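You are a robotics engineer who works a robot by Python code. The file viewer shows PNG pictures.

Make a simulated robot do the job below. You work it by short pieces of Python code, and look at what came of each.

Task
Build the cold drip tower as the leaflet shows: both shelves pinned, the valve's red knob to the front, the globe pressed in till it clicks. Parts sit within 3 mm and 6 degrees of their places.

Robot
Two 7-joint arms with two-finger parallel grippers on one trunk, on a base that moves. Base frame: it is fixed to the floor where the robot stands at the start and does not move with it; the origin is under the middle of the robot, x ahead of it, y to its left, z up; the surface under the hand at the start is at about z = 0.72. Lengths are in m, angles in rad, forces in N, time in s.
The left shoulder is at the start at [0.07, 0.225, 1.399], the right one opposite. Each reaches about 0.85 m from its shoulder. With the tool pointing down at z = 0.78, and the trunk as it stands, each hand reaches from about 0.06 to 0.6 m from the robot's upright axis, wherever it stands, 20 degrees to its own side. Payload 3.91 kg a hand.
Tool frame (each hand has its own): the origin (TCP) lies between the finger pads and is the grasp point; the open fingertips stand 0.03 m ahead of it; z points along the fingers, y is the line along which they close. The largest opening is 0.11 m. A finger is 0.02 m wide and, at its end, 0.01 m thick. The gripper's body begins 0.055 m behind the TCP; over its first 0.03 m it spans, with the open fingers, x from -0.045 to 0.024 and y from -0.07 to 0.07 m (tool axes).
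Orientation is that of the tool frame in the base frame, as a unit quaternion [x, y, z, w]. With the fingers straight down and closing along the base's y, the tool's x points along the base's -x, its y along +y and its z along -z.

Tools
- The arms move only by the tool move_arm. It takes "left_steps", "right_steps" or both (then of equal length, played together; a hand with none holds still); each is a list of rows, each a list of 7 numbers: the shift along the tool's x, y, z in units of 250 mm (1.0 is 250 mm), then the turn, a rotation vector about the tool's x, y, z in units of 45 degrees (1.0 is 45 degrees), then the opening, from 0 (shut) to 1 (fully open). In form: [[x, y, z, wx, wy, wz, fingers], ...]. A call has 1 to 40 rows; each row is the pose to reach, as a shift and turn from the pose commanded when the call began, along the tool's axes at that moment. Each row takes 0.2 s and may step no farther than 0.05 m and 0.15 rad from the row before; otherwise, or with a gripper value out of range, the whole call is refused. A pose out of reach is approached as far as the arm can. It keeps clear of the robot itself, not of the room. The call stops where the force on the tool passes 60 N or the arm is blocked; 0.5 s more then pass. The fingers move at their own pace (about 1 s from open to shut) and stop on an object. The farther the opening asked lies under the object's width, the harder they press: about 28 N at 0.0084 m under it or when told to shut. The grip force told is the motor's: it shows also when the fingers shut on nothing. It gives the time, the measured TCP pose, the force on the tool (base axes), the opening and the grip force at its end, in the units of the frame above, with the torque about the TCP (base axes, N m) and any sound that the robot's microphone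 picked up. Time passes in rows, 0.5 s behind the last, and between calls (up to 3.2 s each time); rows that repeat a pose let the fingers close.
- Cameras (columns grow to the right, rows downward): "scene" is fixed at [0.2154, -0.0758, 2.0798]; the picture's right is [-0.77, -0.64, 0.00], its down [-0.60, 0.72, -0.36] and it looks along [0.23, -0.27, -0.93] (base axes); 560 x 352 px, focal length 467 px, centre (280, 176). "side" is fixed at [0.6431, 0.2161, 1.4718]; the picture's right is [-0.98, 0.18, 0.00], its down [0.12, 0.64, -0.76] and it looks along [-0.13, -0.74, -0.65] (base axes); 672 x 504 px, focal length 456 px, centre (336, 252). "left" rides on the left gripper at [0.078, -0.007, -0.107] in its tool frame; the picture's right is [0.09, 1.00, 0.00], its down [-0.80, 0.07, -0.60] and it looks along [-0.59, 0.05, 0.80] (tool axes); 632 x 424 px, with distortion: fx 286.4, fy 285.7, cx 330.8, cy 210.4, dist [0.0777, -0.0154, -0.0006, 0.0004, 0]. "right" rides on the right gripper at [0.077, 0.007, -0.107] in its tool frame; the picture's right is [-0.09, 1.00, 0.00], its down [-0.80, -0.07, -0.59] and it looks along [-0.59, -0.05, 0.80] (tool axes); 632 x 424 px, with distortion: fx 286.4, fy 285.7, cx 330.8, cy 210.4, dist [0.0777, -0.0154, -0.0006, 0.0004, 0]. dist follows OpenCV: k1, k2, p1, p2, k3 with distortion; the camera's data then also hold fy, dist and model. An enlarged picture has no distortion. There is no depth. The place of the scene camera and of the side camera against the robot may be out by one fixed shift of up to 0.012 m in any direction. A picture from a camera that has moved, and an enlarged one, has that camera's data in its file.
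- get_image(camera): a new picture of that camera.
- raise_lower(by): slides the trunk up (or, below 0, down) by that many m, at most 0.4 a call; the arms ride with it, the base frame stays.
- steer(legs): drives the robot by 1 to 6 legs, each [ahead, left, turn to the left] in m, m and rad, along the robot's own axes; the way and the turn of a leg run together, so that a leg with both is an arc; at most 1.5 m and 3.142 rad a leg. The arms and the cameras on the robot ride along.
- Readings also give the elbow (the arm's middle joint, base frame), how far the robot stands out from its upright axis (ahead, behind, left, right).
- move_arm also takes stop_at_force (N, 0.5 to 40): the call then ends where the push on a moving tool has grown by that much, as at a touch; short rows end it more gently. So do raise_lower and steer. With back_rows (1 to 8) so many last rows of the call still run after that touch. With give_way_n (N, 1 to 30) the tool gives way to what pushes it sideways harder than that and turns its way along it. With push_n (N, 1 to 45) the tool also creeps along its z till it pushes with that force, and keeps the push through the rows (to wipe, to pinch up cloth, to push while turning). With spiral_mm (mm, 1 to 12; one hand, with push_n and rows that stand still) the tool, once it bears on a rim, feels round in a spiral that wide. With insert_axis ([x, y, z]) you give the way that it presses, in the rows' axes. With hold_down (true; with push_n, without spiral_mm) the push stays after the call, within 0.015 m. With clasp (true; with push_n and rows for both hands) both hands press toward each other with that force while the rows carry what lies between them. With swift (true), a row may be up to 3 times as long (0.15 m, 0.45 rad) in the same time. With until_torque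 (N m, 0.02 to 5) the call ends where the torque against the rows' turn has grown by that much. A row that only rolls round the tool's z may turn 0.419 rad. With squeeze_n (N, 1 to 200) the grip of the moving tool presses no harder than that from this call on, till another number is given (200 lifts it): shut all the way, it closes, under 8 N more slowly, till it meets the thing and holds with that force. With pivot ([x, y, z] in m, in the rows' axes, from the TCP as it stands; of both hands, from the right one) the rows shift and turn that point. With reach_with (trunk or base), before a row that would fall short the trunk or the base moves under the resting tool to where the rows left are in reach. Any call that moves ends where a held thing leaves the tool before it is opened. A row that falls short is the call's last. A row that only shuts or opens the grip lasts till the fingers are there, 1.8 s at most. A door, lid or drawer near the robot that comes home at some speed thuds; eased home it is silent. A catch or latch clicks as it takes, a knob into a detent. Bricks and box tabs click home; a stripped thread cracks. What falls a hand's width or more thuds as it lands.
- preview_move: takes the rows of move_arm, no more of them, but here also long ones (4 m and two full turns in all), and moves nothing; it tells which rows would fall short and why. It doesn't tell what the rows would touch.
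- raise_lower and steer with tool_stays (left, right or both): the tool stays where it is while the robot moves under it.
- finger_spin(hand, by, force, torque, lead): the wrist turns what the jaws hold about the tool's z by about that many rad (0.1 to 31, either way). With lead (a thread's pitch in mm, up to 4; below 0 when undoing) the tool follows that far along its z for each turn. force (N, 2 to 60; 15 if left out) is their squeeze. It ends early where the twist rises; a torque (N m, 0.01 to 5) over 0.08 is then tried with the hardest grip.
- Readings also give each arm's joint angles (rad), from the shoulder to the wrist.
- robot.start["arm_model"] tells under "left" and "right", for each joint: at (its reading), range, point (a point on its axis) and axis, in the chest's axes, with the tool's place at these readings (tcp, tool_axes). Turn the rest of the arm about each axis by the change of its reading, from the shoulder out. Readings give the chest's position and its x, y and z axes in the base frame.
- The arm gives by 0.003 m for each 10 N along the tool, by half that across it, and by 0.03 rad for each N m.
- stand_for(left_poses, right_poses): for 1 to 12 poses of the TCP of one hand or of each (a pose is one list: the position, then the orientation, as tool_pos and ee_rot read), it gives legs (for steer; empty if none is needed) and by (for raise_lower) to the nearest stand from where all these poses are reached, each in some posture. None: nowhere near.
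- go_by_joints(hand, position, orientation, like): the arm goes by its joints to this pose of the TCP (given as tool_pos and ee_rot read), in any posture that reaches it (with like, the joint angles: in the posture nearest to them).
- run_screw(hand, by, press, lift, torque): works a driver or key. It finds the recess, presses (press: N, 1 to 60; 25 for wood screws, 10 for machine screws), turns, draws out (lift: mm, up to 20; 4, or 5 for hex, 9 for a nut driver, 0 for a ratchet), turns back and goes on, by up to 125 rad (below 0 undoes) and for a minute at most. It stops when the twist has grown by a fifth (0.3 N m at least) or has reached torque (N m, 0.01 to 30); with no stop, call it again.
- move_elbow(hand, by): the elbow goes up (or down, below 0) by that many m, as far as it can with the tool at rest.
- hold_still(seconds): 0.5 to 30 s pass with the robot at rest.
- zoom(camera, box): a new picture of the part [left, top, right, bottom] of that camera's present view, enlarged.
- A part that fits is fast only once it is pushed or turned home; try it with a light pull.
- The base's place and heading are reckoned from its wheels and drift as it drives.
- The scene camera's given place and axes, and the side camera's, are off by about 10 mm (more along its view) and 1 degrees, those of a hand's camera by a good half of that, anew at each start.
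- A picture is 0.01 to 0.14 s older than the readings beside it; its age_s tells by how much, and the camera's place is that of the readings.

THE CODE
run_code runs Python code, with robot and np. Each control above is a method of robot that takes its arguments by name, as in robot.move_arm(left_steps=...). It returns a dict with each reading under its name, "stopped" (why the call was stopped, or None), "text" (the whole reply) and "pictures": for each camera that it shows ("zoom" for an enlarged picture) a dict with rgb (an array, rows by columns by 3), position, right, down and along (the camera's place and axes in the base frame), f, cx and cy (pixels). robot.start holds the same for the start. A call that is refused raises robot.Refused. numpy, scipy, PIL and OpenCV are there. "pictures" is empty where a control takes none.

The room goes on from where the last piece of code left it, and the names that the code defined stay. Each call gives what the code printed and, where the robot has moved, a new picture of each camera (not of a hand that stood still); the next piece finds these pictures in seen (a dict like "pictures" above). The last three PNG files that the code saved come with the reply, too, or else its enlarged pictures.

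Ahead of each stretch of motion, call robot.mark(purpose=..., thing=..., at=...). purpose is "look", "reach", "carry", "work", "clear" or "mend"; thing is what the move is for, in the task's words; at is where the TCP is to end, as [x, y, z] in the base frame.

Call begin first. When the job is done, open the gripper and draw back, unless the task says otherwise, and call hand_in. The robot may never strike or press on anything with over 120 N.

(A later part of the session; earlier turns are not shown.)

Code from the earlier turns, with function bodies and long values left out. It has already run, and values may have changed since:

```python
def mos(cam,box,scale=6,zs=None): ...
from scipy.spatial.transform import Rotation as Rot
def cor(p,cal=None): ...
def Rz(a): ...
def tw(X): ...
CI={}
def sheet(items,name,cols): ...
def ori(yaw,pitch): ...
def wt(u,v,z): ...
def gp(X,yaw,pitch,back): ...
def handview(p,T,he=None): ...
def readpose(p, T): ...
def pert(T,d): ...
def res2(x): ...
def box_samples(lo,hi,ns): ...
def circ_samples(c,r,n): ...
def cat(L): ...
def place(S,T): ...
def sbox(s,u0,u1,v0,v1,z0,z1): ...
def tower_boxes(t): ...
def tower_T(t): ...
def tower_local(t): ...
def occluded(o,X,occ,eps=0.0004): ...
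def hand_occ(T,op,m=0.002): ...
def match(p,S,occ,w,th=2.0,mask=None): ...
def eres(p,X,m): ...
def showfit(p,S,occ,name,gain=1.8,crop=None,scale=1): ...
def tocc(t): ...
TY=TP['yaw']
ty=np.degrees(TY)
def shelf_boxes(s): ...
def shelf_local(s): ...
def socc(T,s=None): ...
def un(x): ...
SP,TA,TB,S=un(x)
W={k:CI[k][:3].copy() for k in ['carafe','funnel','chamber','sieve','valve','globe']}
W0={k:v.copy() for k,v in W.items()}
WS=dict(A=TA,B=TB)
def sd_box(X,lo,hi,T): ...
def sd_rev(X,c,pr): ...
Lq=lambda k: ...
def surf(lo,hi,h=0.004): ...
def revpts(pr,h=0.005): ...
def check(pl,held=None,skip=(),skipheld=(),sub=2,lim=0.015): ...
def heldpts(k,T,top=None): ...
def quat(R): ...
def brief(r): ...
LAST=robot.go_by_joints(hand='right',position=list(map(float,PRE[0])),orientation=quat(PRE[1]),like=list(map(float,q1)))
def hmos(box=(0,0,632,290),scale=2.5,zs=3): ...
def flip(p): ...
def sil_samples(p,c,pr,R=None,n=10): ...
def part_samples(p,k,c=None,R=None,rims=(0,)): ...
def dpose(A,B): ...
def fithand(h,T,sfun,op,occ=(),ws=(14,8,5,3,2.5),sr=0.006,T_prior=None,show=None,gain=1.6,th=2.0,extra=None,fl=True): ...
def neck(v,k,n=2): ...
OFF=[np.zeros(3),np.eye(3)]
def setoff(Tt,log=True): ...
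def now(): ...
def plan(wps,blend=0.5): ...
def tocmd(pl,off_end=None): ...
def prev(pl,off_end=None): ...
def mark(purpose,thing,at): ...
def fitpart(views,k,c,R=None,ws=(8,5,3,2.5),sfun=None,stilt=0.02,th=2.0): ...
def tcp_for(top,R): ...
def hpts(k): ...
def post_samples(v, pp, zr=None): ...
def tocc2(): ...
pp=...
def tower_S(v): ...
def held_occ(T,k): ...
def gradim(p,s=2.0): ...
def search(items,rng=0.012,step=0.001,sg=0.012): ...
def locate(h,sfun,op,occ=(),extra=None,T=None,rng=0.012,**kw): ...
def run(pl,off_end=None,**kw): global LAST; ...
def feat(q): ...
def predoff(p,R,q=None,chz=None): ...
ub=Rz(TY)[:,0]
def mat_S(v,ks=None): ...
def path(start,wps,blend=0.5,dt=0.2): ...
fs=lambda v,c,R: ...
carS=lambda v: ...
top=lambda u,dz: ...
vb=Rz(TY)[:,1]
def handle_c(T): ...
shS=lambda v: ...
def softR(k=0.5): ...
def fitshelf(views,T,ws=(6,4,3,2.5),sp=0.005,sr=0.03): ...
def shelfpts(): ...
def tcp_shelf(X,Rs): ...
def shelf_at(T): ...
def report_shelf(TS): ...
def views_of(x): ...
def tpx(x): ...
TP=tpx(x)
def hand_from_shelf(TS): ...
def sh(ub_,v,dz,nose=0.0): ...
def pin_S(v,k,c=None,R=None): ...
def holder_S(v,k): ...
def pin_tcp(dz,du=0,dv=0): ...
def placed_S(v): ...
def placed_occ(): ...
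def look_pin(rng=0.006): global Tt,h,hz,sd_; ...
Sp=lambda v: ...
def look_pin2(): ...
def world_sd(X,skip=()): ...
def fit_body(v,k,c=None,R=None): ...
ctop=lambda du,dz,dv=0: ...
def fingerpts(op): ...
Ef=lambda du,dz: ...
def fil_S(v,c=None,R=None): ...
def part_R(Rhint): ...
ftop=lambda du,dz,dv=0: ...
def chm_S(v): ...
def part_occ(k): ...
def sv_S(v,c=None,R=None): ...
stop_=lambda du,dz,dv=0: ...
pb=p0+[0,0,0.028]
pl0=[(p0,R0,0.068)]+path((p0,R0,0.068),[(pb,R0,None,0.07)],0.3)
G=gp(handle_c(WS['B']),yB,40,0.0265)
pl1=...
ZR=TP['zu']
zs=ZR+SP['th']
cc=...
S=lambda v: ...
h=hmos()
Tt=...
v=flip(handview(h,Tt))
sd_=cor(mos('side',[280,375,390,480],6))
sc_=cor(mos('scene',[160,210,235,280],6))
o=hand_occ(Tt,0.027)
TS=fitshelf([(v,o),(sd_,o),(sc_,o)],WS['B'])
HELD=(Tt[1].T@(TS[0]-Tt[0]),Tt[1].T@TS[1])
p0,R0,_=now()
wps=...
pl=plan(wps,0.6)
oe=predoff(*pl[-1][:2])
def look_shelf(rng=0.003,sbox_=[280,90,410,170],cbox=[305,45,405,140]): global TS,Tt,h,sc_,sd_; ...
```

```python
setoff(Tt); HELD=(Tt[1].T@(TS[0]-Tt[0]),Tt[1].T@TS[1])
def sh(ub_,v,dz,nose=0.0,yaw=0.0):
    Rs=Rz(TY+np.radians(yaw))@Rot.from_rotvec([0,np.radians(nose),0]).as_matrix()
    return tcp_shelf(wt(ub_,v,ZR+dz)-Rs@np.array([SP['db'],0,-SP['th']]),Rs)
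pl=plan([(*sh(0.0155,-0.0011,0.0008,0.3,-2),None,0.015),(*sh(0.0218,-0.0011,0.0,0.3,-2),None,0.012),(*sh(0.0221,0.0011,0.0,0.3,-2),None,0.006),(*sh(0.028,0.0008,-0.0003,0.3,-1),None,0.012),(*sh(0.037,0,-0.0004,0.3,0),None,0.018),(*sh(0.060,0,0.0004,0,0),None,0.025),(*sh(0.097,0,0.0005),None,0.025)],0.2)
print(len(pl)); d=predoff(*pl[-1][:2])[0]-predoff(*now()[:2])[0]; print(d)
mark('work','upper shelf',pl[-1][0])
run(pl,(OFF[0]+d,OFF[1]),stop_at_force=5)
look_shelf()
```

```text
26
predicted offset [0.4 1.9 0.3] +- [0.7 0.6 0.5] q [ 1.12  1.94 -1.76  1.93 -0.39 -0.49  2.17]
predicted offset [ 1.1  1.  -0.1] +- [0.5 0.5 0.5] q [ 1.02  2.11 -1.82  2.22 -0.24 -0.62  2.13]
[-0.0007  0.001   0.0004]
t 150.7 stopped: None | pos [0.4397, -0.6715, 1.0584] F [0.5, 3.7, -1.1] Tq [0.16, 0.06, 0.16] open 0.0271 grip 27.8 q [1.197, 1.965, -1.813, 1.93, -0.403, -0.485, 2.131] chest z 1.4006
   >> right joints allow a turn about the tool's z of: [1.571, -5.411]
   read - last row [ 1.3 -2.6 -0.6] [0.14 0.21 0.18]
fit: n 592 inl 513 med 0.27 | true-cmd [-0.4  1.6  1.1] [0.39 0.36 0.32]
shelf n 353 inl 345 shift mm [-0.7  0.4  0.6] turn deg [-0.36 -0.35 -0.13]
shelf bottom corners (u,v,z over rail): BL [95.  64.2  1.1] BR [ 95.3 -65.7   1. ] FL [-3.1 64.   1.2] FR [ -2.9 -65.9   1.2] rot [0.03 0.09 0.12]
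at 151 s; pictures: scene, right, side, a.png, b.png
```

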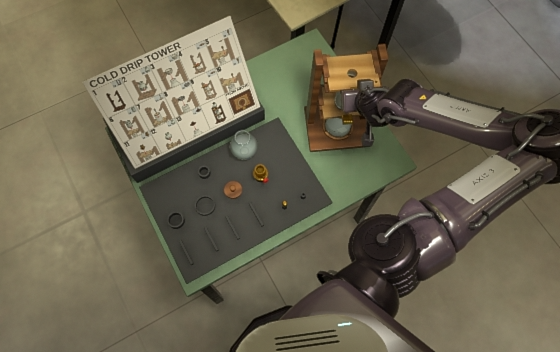

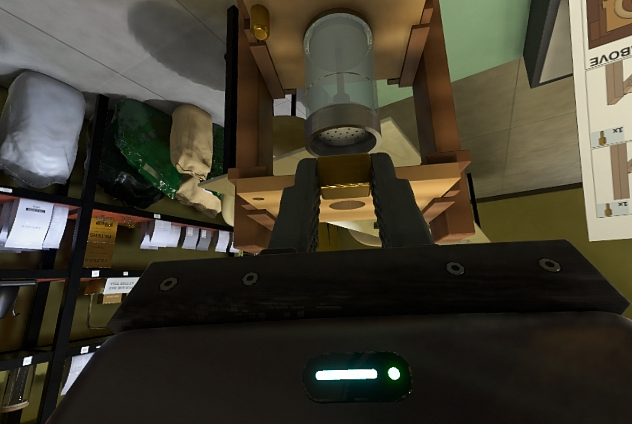

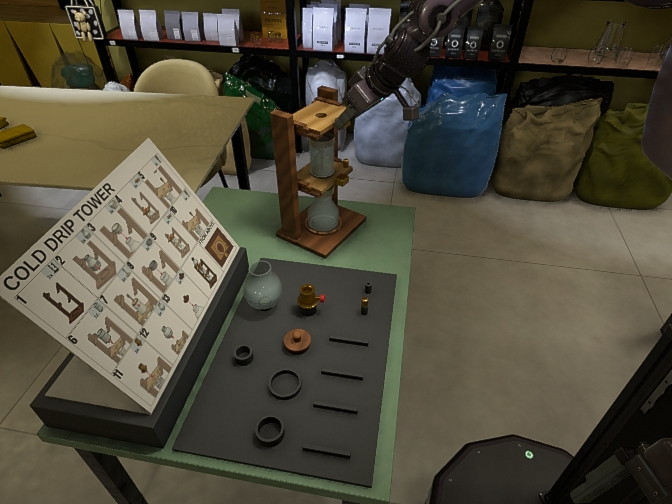

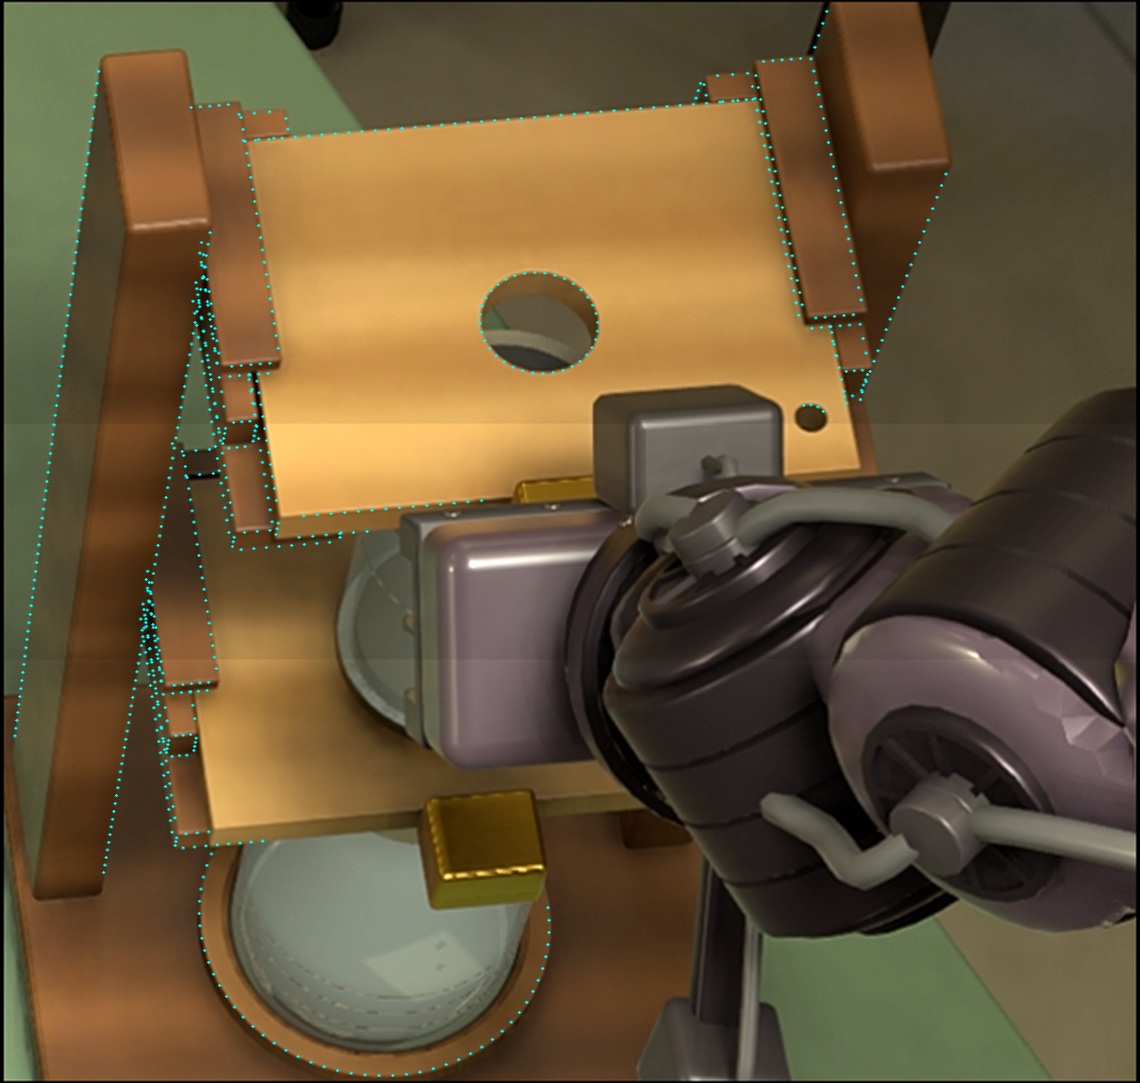

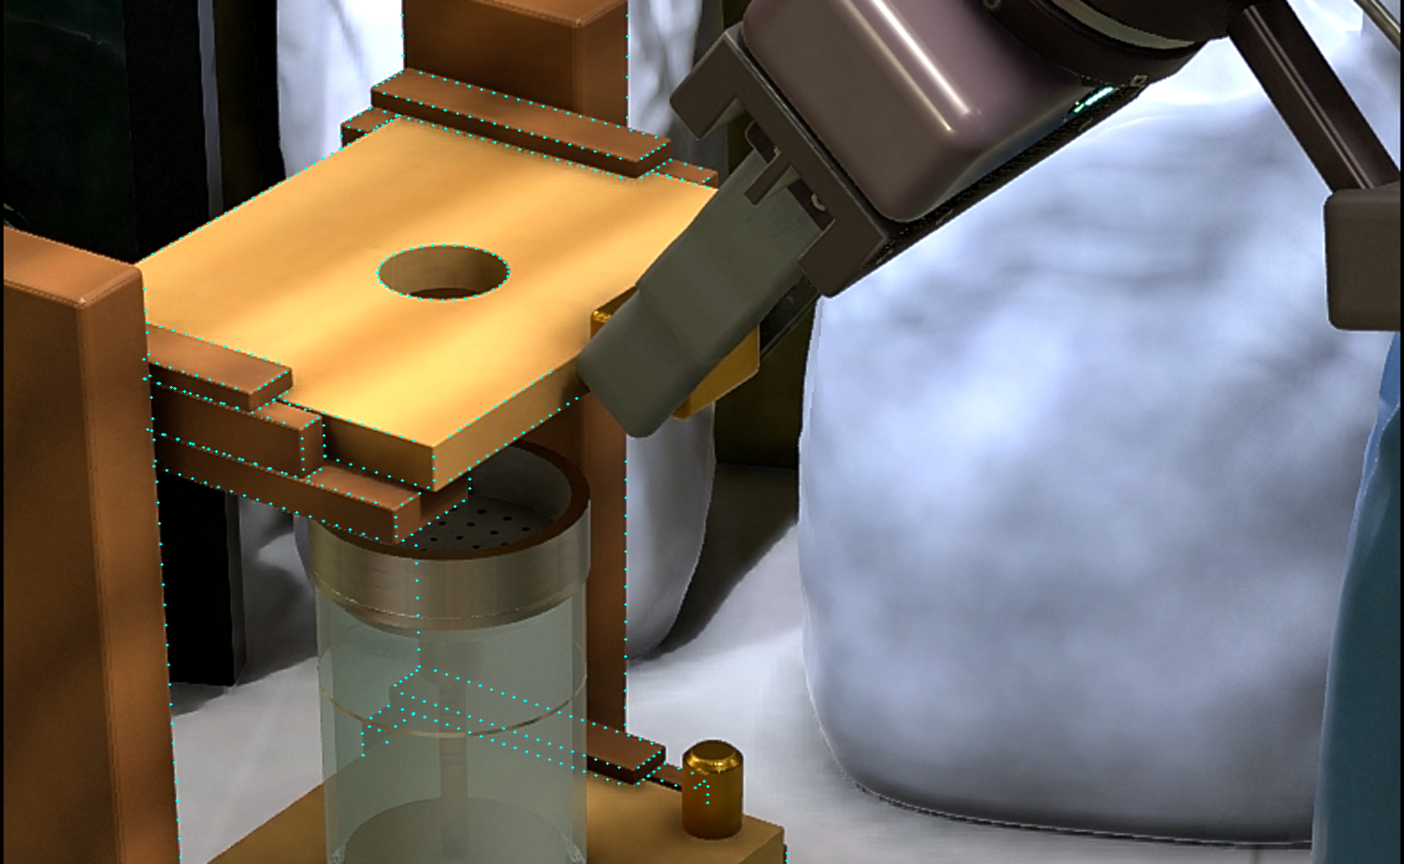

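```python
setoff(Tt,log=False); p0,R0,_=now()
p1=p0+0.0016*vb-0.0007*ub+[0,0,-0.0004]
run([((p0+p1)/2,R0,0.0),(p1,R0,0.0)])
look_shelf()
HOLE=TS[0]+TS[1]@np.array([SP['pu'],SP['pv'],0]); print('pin hole',tw(HOLE),'rail hole',TP['uh'],-TP['vh'])
```

```text
t 151.3 stopped: None | pos [0.4378, -0.669, 1.0579] F [-0.8, 1.1, -1.3] Tq [0.05, 0.02, 0.1] open 0.0271 grip 27.5 q [1.197, 1.963, -1.815, 1.936, -0.401, -0.497, 2.136] chest z 1.4011
   >> right joints allow a turn about the tool's z of: [1.571, -5.411]
   read - last row [-1.3 -1.7 -0.7] [-0.1   0.03  0.23]
fit: n 592 inl 515 med 0.48 | true-cmd [-0.9  0.4  1.2] [0.23 0.31 0.17]
shelf n 352 inl 329 shift mm [-0.7  0.5  0.6] turn deg [-0.35 -0.33 -0.18]
shelf bottom corners (u,v,z over rail): BL [95.1 64.2  1. ] BR [ 95.  -65.7   1.1] FL [-3.  64.4  0.9] FR [ -3.2 -65.6   1.1] rot [-0.05 -0.03 -0.07]
pin hole [ 0.0104 -0.0568  1.0413] rail hole 0.009689477511658846 -0.055922034722323655
at 151 s; pictures: scene, side, a.png, b.png
```

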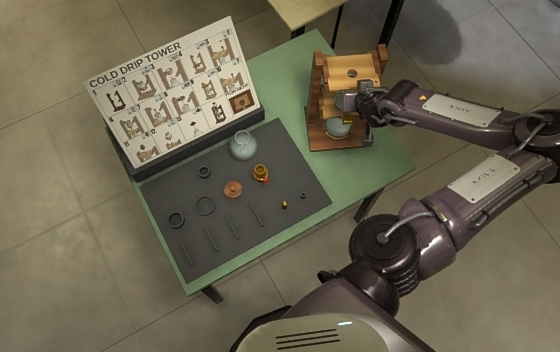

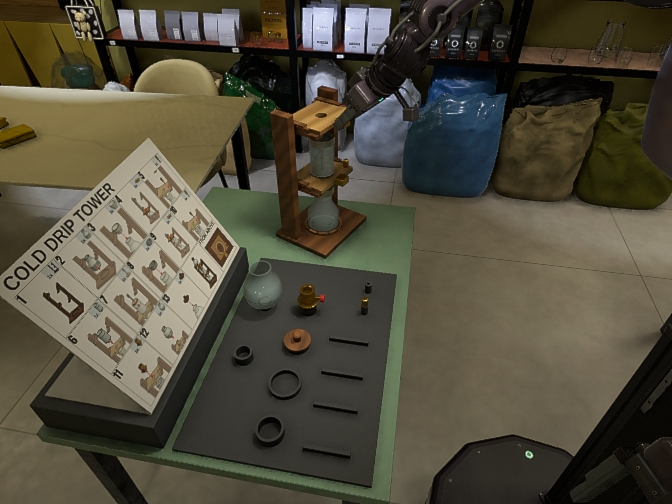

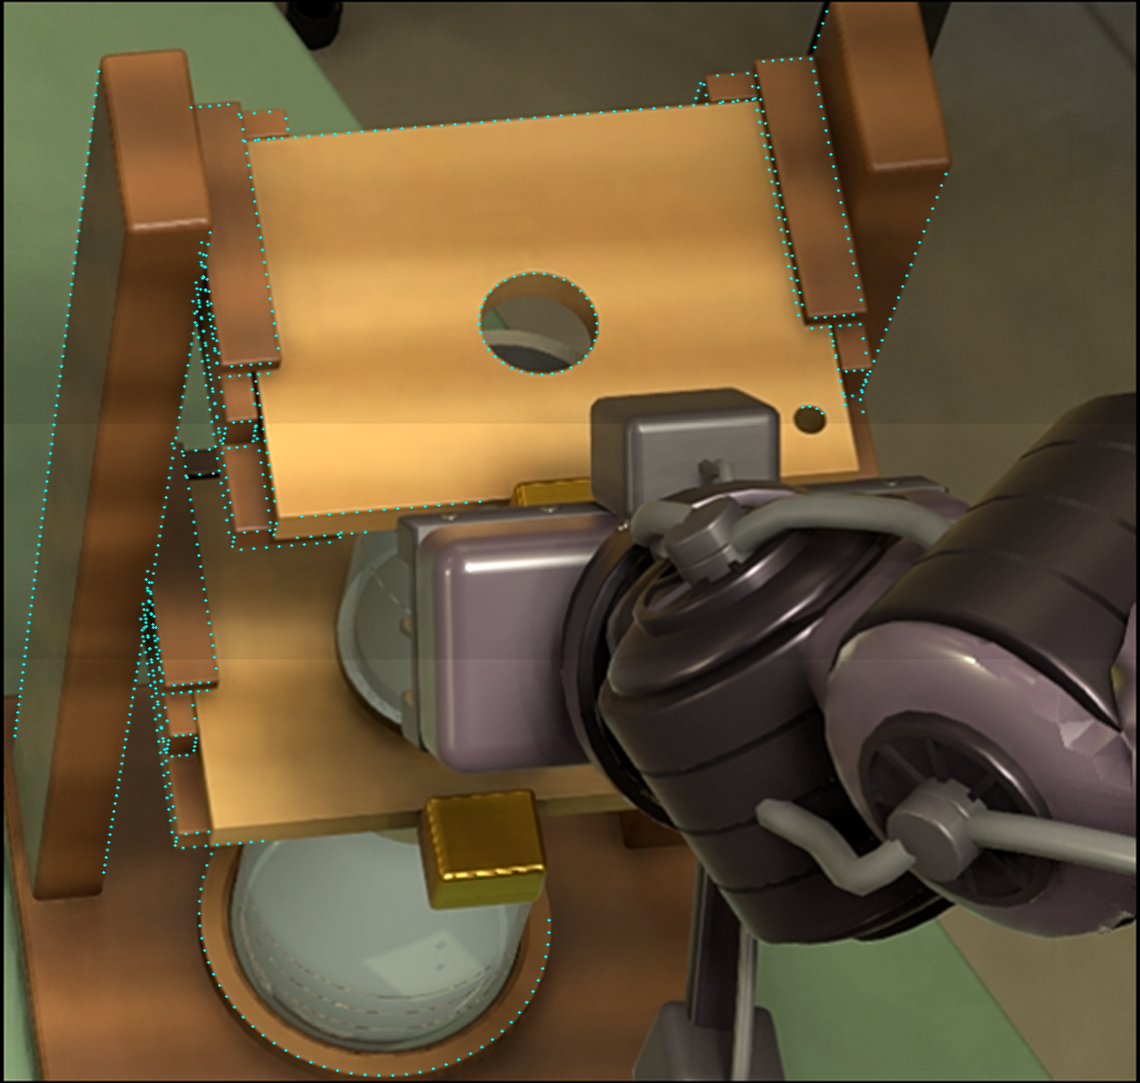

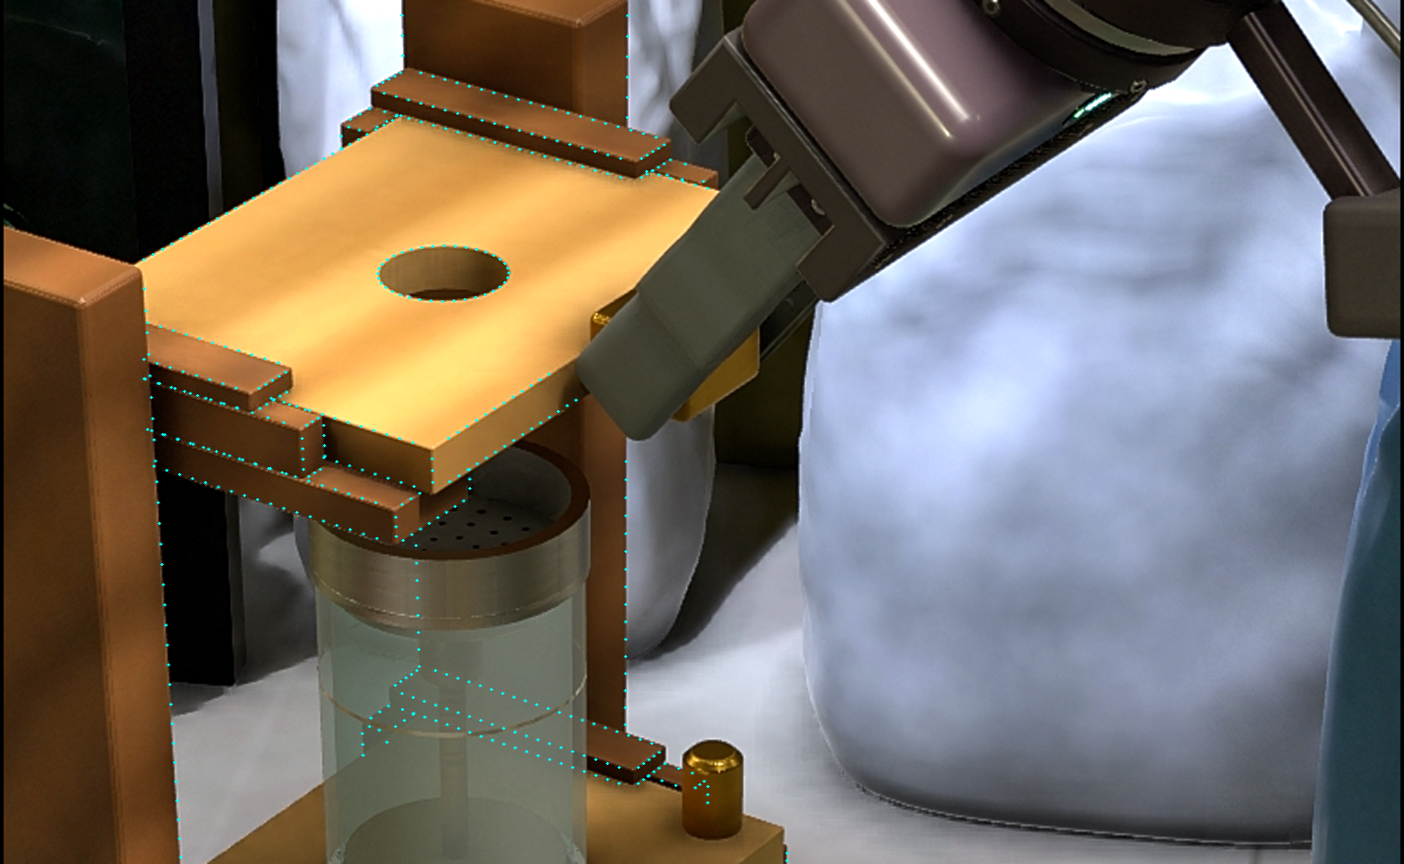

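```python
setoff(Tt); WS['B']=TS; p0,R0,_=now(); p1=p0+0.0006*vb-0.0002*ub+[0,0,-0.0002]
pb=p1-0.035*ub+[0,0,0.005]
pl0=[(p1,R0,0.0),(p1,R0,0.040)]+path((p1,R0,0.040),[(pb,R0,None,0.08)],0.3)
G=gp(W['pin2']-[0,0,0.0058],-35,40,0.0245); PRE=(G[0]-0.02*G[1][:,2]+[0,0,0.02],G[1])
mark('clear','upper shelf',pb); run(pl0)
pl=plan([([0.40,-0.57,1.01],ori(-42,40),0.03,0.18),(PRE[0]+[-0.015,-0.01,0.035],PRE[1],None,0.22),(PRE[0],PRE[1],None,0.1)],0.5); check(pl,lim=0.03); oe=predoff(*PRE)
mark('reach','pin',G[0]); run(pl,oe)
h=hmos()
def holder_S(v,k): return cat([sil_samples(v,W0[k],[(0.0075,-0.0185),(0.0075,-0.043)],n=12),circ_samples(W0[k]-[0,0,0.0183],0.0075,24)])
Tt=locate(h,lambda v:cat([pin_S(v,'pin2'),holder_S(v,'pin1'),holder_S(v,'pin2'),part_samples(v,'valve'),circ_samples(CI['lid'][:3],CI['lid'][3],40),tower_S(v)]),0.03,occ=tocc2(),rng=0.006,show='a.png')
sd_=cor(mos('side',[280,90,370,150],6)); sc_=cor(mos('scene',[305,45,400,110],6))
TS=fitshelf([(sd_,tocc2()),(sc_,tocc2())],WS['B']); report_shelf(TS); WS['B']=TS
HOLE=TS[0]+TS[1]@np.array([SP['pu'],SP['pv'],0]); print('pin hole',tw(HOLE),'rail hole',TP['uh'],-TP['vh'])
```

```text
t 153.3 stopped: None | pos [0.4155, -0.6427, 1.0655] F [-0.3, 0.1, -0.5] Tq [0.02, 0.01, 0.03] open 0.0402 grip 0.0 q [1.19, 2.054, -1.831, 2.07, -0.387, -0.55, 2.129] chest z 1.3997
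   >> right joints allow a turn about the tool's z of: [1.396, -5.934]
   read - last row [ 0.9 -0.8  2.1] [-0.02  0.11  0.11]
13 rows; finger-shelfB 18.0@0 | finger-pin2 24.5@12
predicted offset [-1.  -2.   4.5] +- [0.7 0.7 0.5] q [ 0.57  1.02 -1.93  1.7   0.48 -1.04  1.95]
t 156.2 stopped: None | pos [0.4327, -0.3914, 0.82] F [1.4, -0.2, 0.2] Tq [0.02, 0.02, 0.01] open 0.0305 grip 0.0 q [0.667, 1.002, -2.053, 1.695, 0.459, -1.061, 2.032] chest z 1.3996
   >> right joints allow a turn about the tool's z of: [2.793, -5.585]
   read - last row [ 0.9 -1.5 -0. ] [-0.07 -0.08  0.06]
fit: n 285 inl 258 med 0.28 | true-cmd [-0.5 -2.2  4.5] [-0.03 -0.02 -0.08]
shelf n 337 inl 334 shift mm [ 0.2  0.2 -0.7] turn deg [-0.23  0.   -0.29]
shelf bottom corners (u,v,z over rail): BL [95.5 64.2  0.3] BR [ 94.7 -65.7   0.8] FL [-2.7 64.8 -0.1] FR [ -3.5 -65.1   0.4] rot [-0.22 -0.2  -0.36]
pin hole [ 0.0101 -0.0564  1.0407] rail hole 0.009689477511658846 -0.055922034722323655
at 156 s; pictures: scene, right, side, a.png
```

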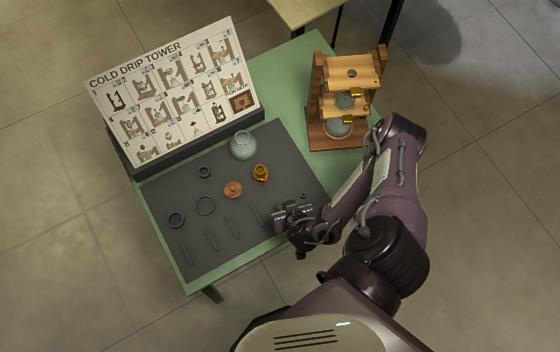

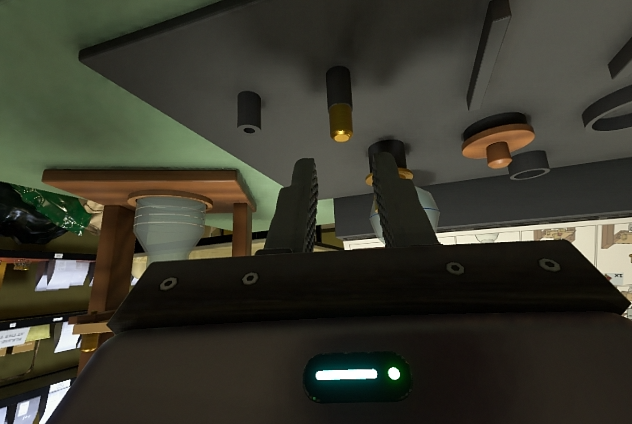

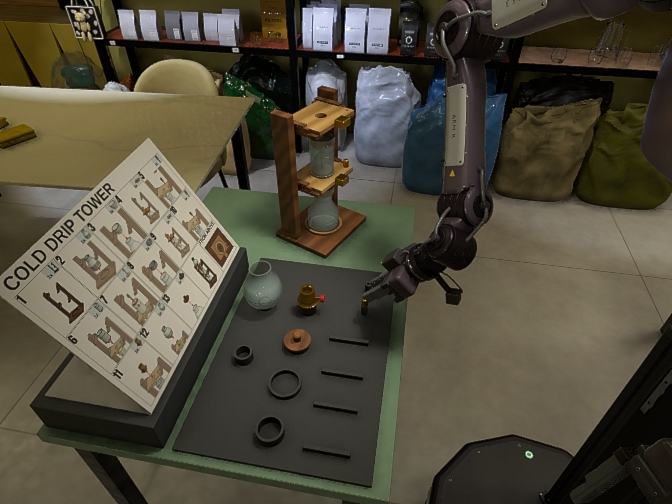

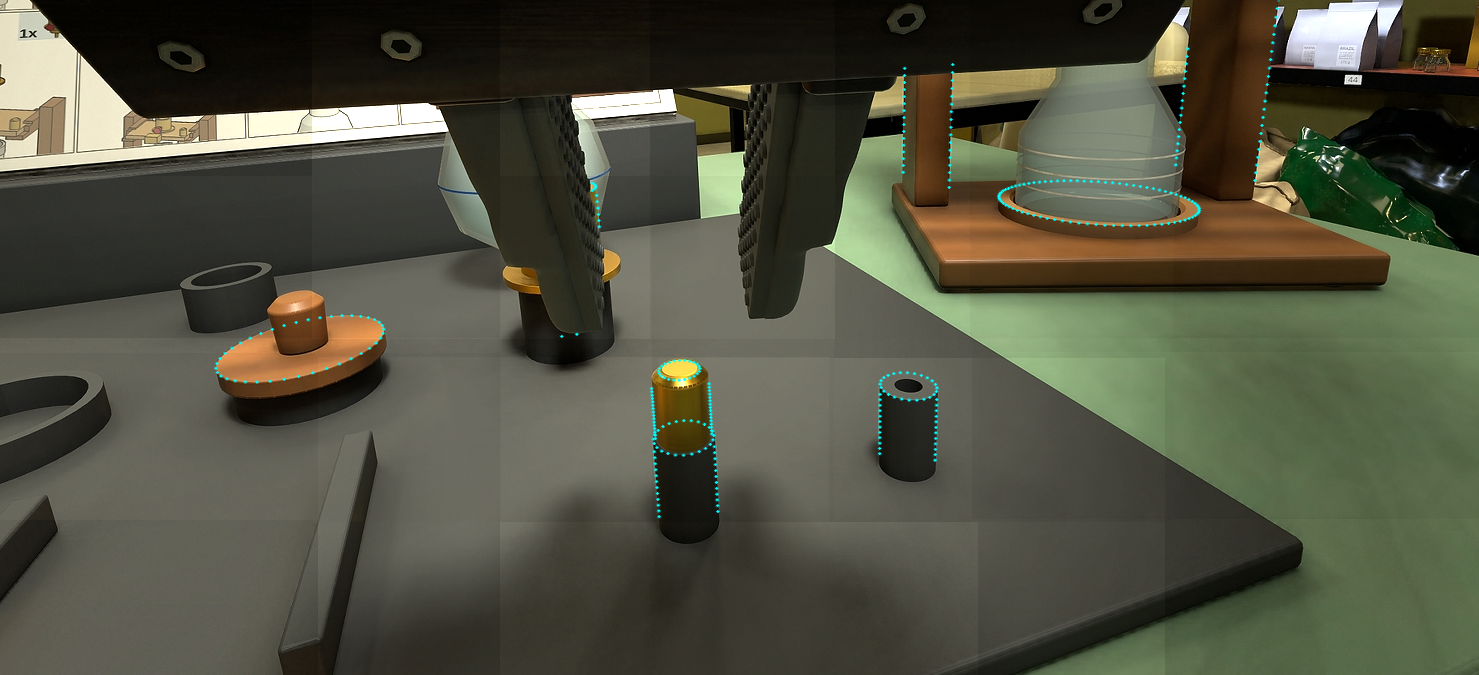

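```python
setoff(Tt); print('elbow',LAST['right_elbow'])
pl=plan([(G[0]-0.010*G[1][:,2]+[0,0,0.003],G[1],None,0.06),(G[0],G[1],None,0.03)],0.4)
run(pl+[(G[0],G[1],0.0)],softR(),squeeze_n=200)
h=hmos()
Tt=locate(h,lambda v:cat([holder_S(v,'pin1'),holder_S(v,'pin2'),part_samples(v,'valve'),circ_samples(CI['lid'][:3],CI['lid'][3],40),tower_S(v)]),0.014,occ=tocc2(),rng=0.003,show='a.png')
setoff(Tt)
HELD=(Tt[1].T@(W['pin2']-Tt[0]),Tt[1].T); print(HELD[0]); HELD[0][1]=0
p0,R0,_=now(); RT=ori(ty,40)
wps=[(p0+[0,0,0.033],R0,None,0.06),(tcp_for([0.41,-0.56,1.03],ori(-41,40)),ori(-41,40),None,0.22),(pin_tcp(0.042,-0.045),RT,None,0.18),(pin_tcp(0.028),RT,None,0.08)]
pl=plan(wps,0.5); check(pl,held=(hpts('pin2'),0.014),skip=['pin2'],skipheld=['holder_pin2'],lim=0.025); oe=predoff(*pl[-1][:2]); prev(pl,oe)
```

```text
elbow [0.2745, -0.5174, 1.2534]
t 158.5 stopped: None | pos [0.4433, -0.3976, 0.784] F [-0.8, -0.4, -0.8] Tq [-0.01, 0.02, 0.03] open 0.0127 grip 28.2 q [0.628, 0.923, -2.019, 1.538, 0.375, -0.997, 2.124] chest z 1.3978
   >> right joints allow a turn about the tool's z of: [2.793, -5.76]
   read - last row [ 1.5 -0.6 -0.7] [-0.08  0.14 -0.15]
fit: n 205 inl 189 med 0.29 | true-cmd [ 0.3 -1.7  4.9] [-0.04  0.07 -0.11]
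[-0.0032 -0.0009  0.0202]
19 rows; held-table 5.8@0 | held-shelfB 6.2@18 | finger-holder_pin2 6.3@0 | held-tower 12.9@18
predicted offset [1.  1.1 0.2] +- [0.7 0.7 0.6] q [ 1.01  2.05 -1.61  1.85 -0.4  -0.29  2.12]
every row is in reach
at 159 s; pictures: scene, right, side, a.png
```

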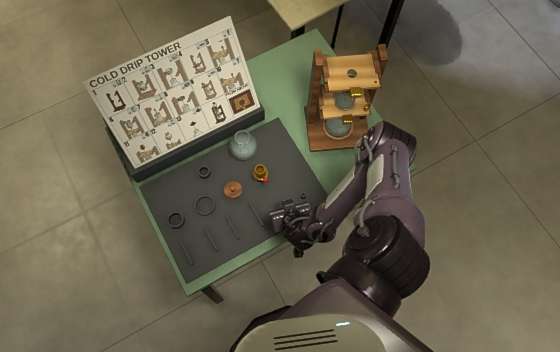

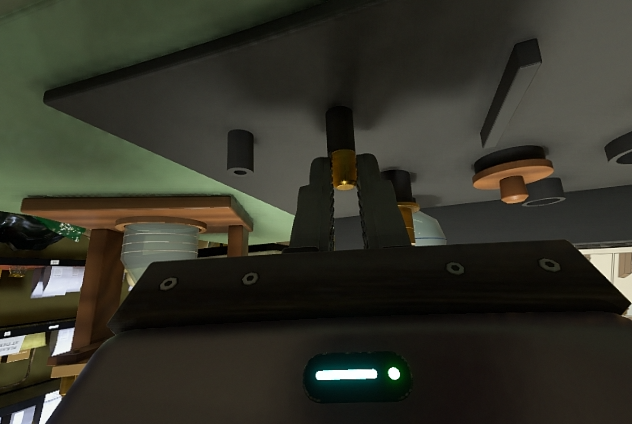

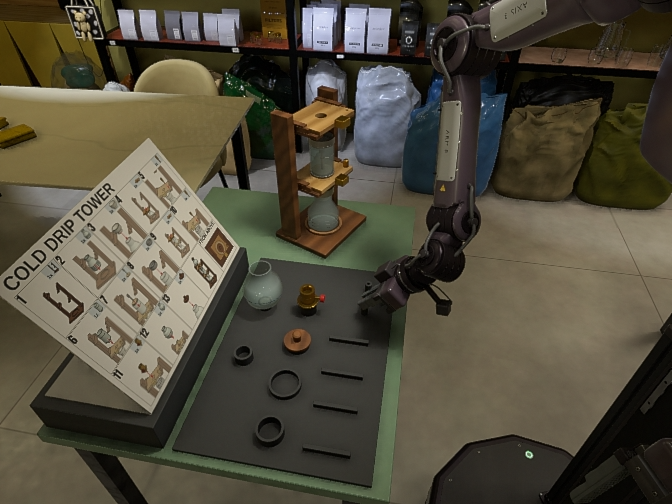

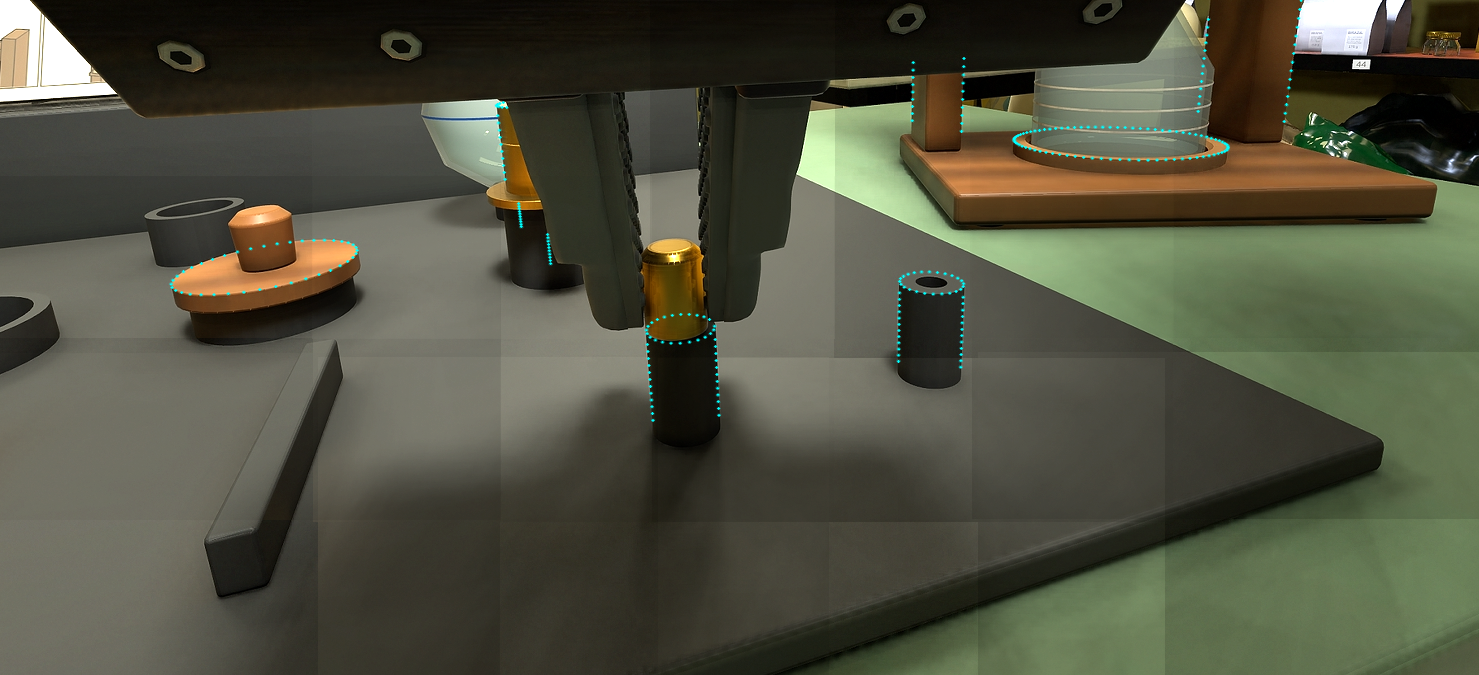

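```python
mark('carry','pin',pin_tcp(0)); run(pl,oe)
def look_pin3(rng=0.004,fit=True):
    global HELD
    v,c0=look_pin(rng); R0_=Tt[1]@HELD[1]
    if fit:
        sf=lambda v,c,R:cat([sil_samples(v,c,[(0.0029,-0.0195),(0.0029,-0.0385)],R,n=20),place(circ_samples([0,0,-0.0182],0.0069,40),(c,R))])
        o=hand_occ(Tt,0.0138,0)+placed_occ()
        c0,R0_=fitpart([(v,o+[([-0.0045,-0.0045,-0.018],[0.0045,0.0045,0],(c0,R0_))]),(sd_,o)],'pin',c0,R0_,sfun=sf,ws=(8,5,3,2.5),stilt=0.01)
        HELD=(Tt[1].T@(c0-Tt[0]),Tt[1].T@R0_)
    tip=c0+R0_@np.array([0,0,-0.040]); print('pin tip rel. hole mm',(tw(tip)-tw(HOLE))*1000)
    Sp=lambda v:cat([part_samples(v,'pin1',c0,R0_,rims=(1,3)),circ_samples(HOLE,0.0036,20)])
    sheet([showfit(v,Sp(v),[],None,gain=1.4,scale=1.5),showfit(sd_,Sp(sd_),[],None,gain=1.8,scale=2.6)],'b.png',2)
look_pin3(0.006)
```

```text
t 162.6 stopped: None | pos [0.418, -0.7296, 1.0984] F [-1.2, -0.2, 0.6] Tq [-0.01, 0.0, 0.04] open 0.0126 grip 28.0 q [0.995, 2.073, -1.606, 1.859, -0.386, -0.283, 2.121] chest z 1.3961
   >> right joints allow a turn about the tool's z of: [1.047, -5.934]
   read - last row [ 1.8 -3.4 -1.8] [ 0.14 -0.06 -0.05]
fit: n 432 inl 360 med 0.43 | true-cmd [ 0.5  1.5 -0.3] [ 0.19  0.04 -0.11]
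part pin n 121 inl 117 shift mm [-0.5  0.6  0.6] tilt deg [-0.67  0.19]
pin tip rel. hole mm [-1.2439 -0.2015  6.2934]
at 163 s; pictures: scene, right, side, a.png, b.png
```

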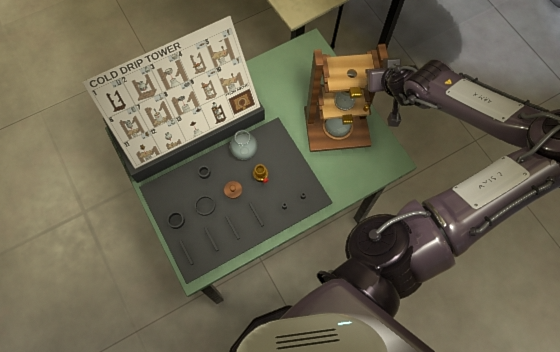

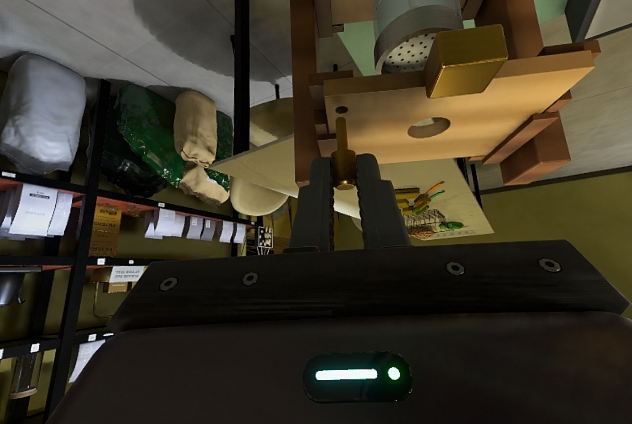

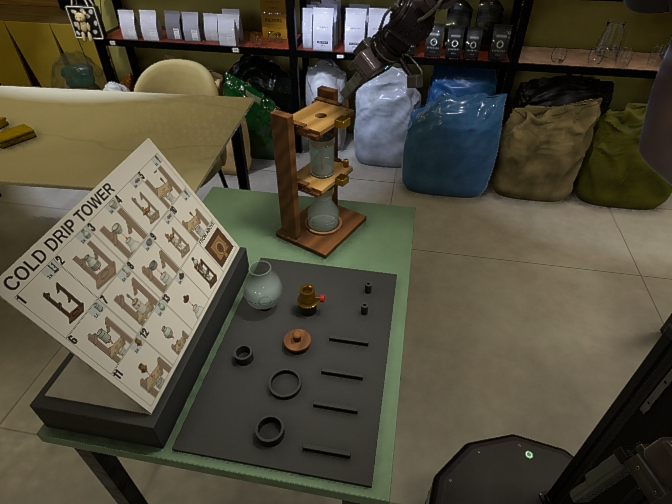

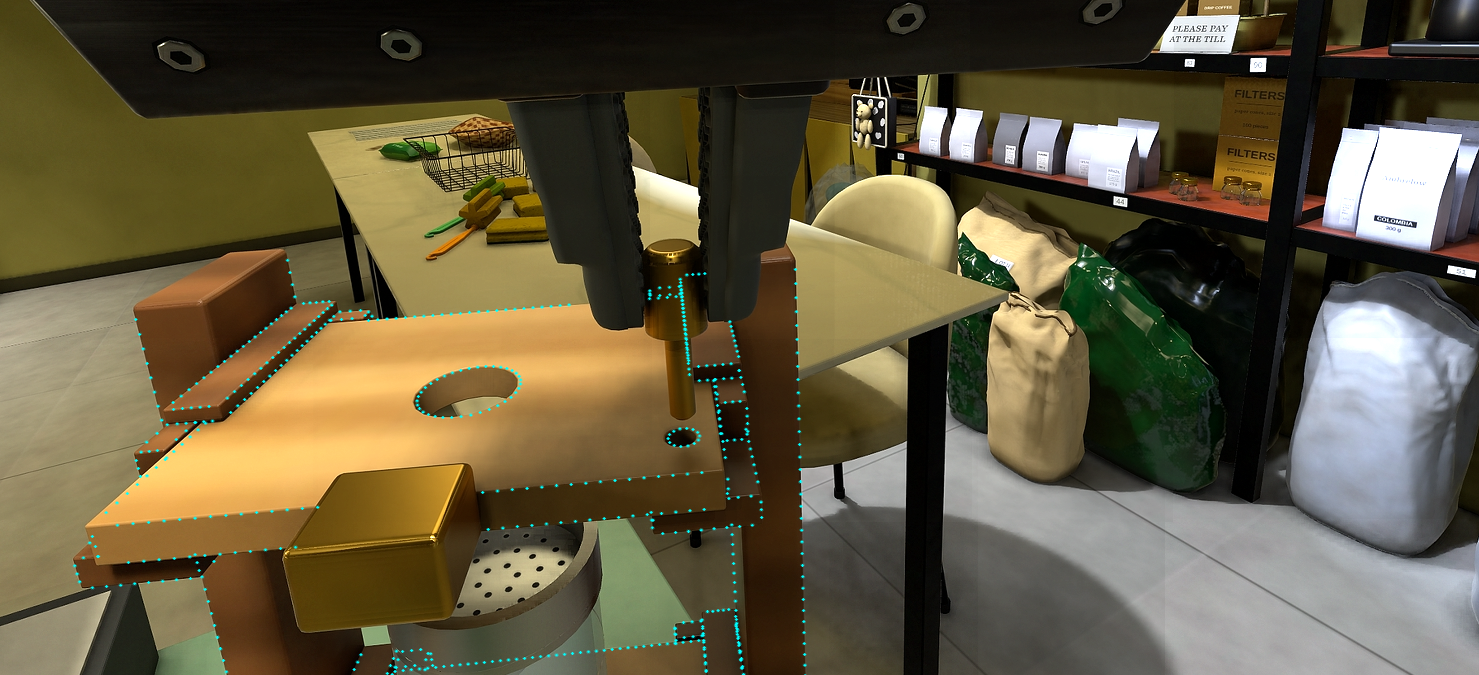

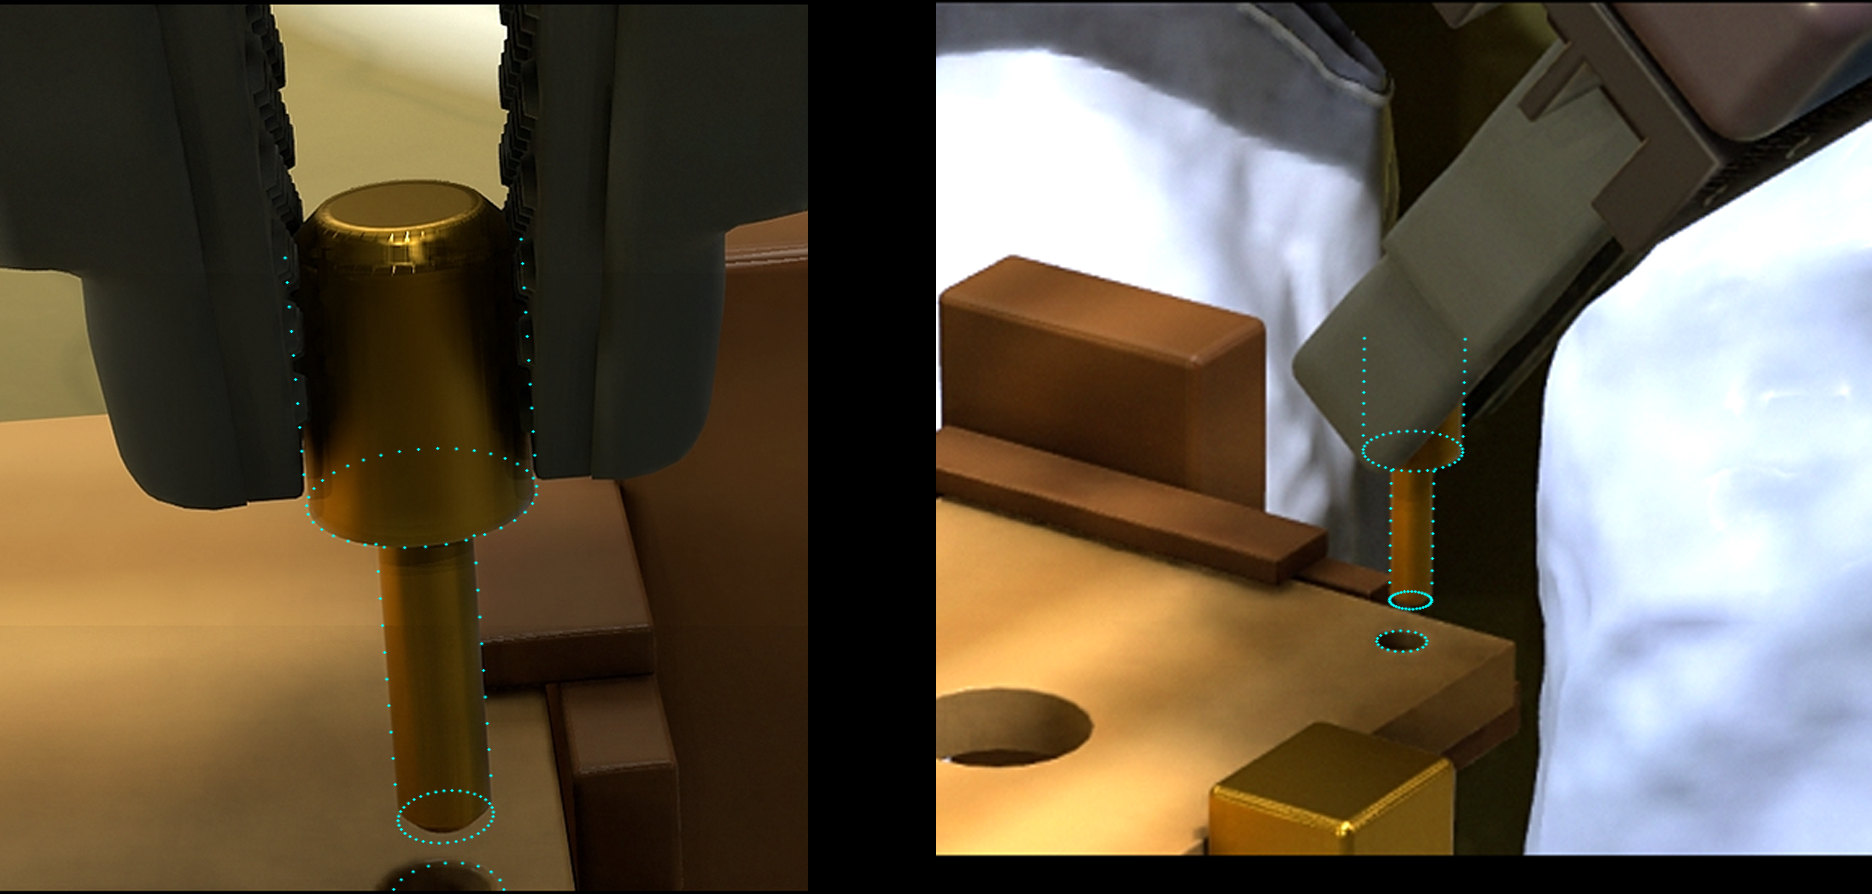

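```python
setoff(Tt); p0,R0,_=now(); d=0.0008*ub+0.00035*vb
pl=plan([(p0+d+[0,0,-0.004],R0,None,0.008),(p0+d+[0,0,-0.016],R0,None,0.012),(p0+d+[0,0,-0.0305],R0,None,0.015)],0.3)
mark('work','pin',pl[-1][0]+[0,0,0.002]); run(pl,stop_at_force=6)
look_pin3(0.003,fit=False)
```

```text
t 165.4 stopped: stopped in row 12 (right hand): the force on the tool changed by as much as was asked; the commanded pose now lies on the row's line, as far along as the tool got | pos [0.4189, -0.7288, 1.0815] F [-0.8, -0.1, 0.6] Tq [0.03, -0.02, 0.02] open 0.0126 grip 28.6 q [0.984, 2.039, -1.642, 1.838, -0.34, -0.302, 2.119] chest z 1.396
   >> right joints allow a turn about the tool's z of: [1.047, -6.109]
   >> stopped in row 12 (right hand): the force on the tool changed by as much as was asked; the commanded pose now lies on the row's line, as far along as the tool got
   read - last row [ 1.9 -2.3 11.8] [ 0.08  0.08 -0.11]
fit: n 459 inl 389 med 0.47 | true-cmd [1.  2.4 1.8] [ 0.1   0.18 -0.19]
pin tip rel. hole mm [ -0.8691   0.9555 -10.3186]
at 165 s; pictures: scene, right, side, a.png, b.png
```

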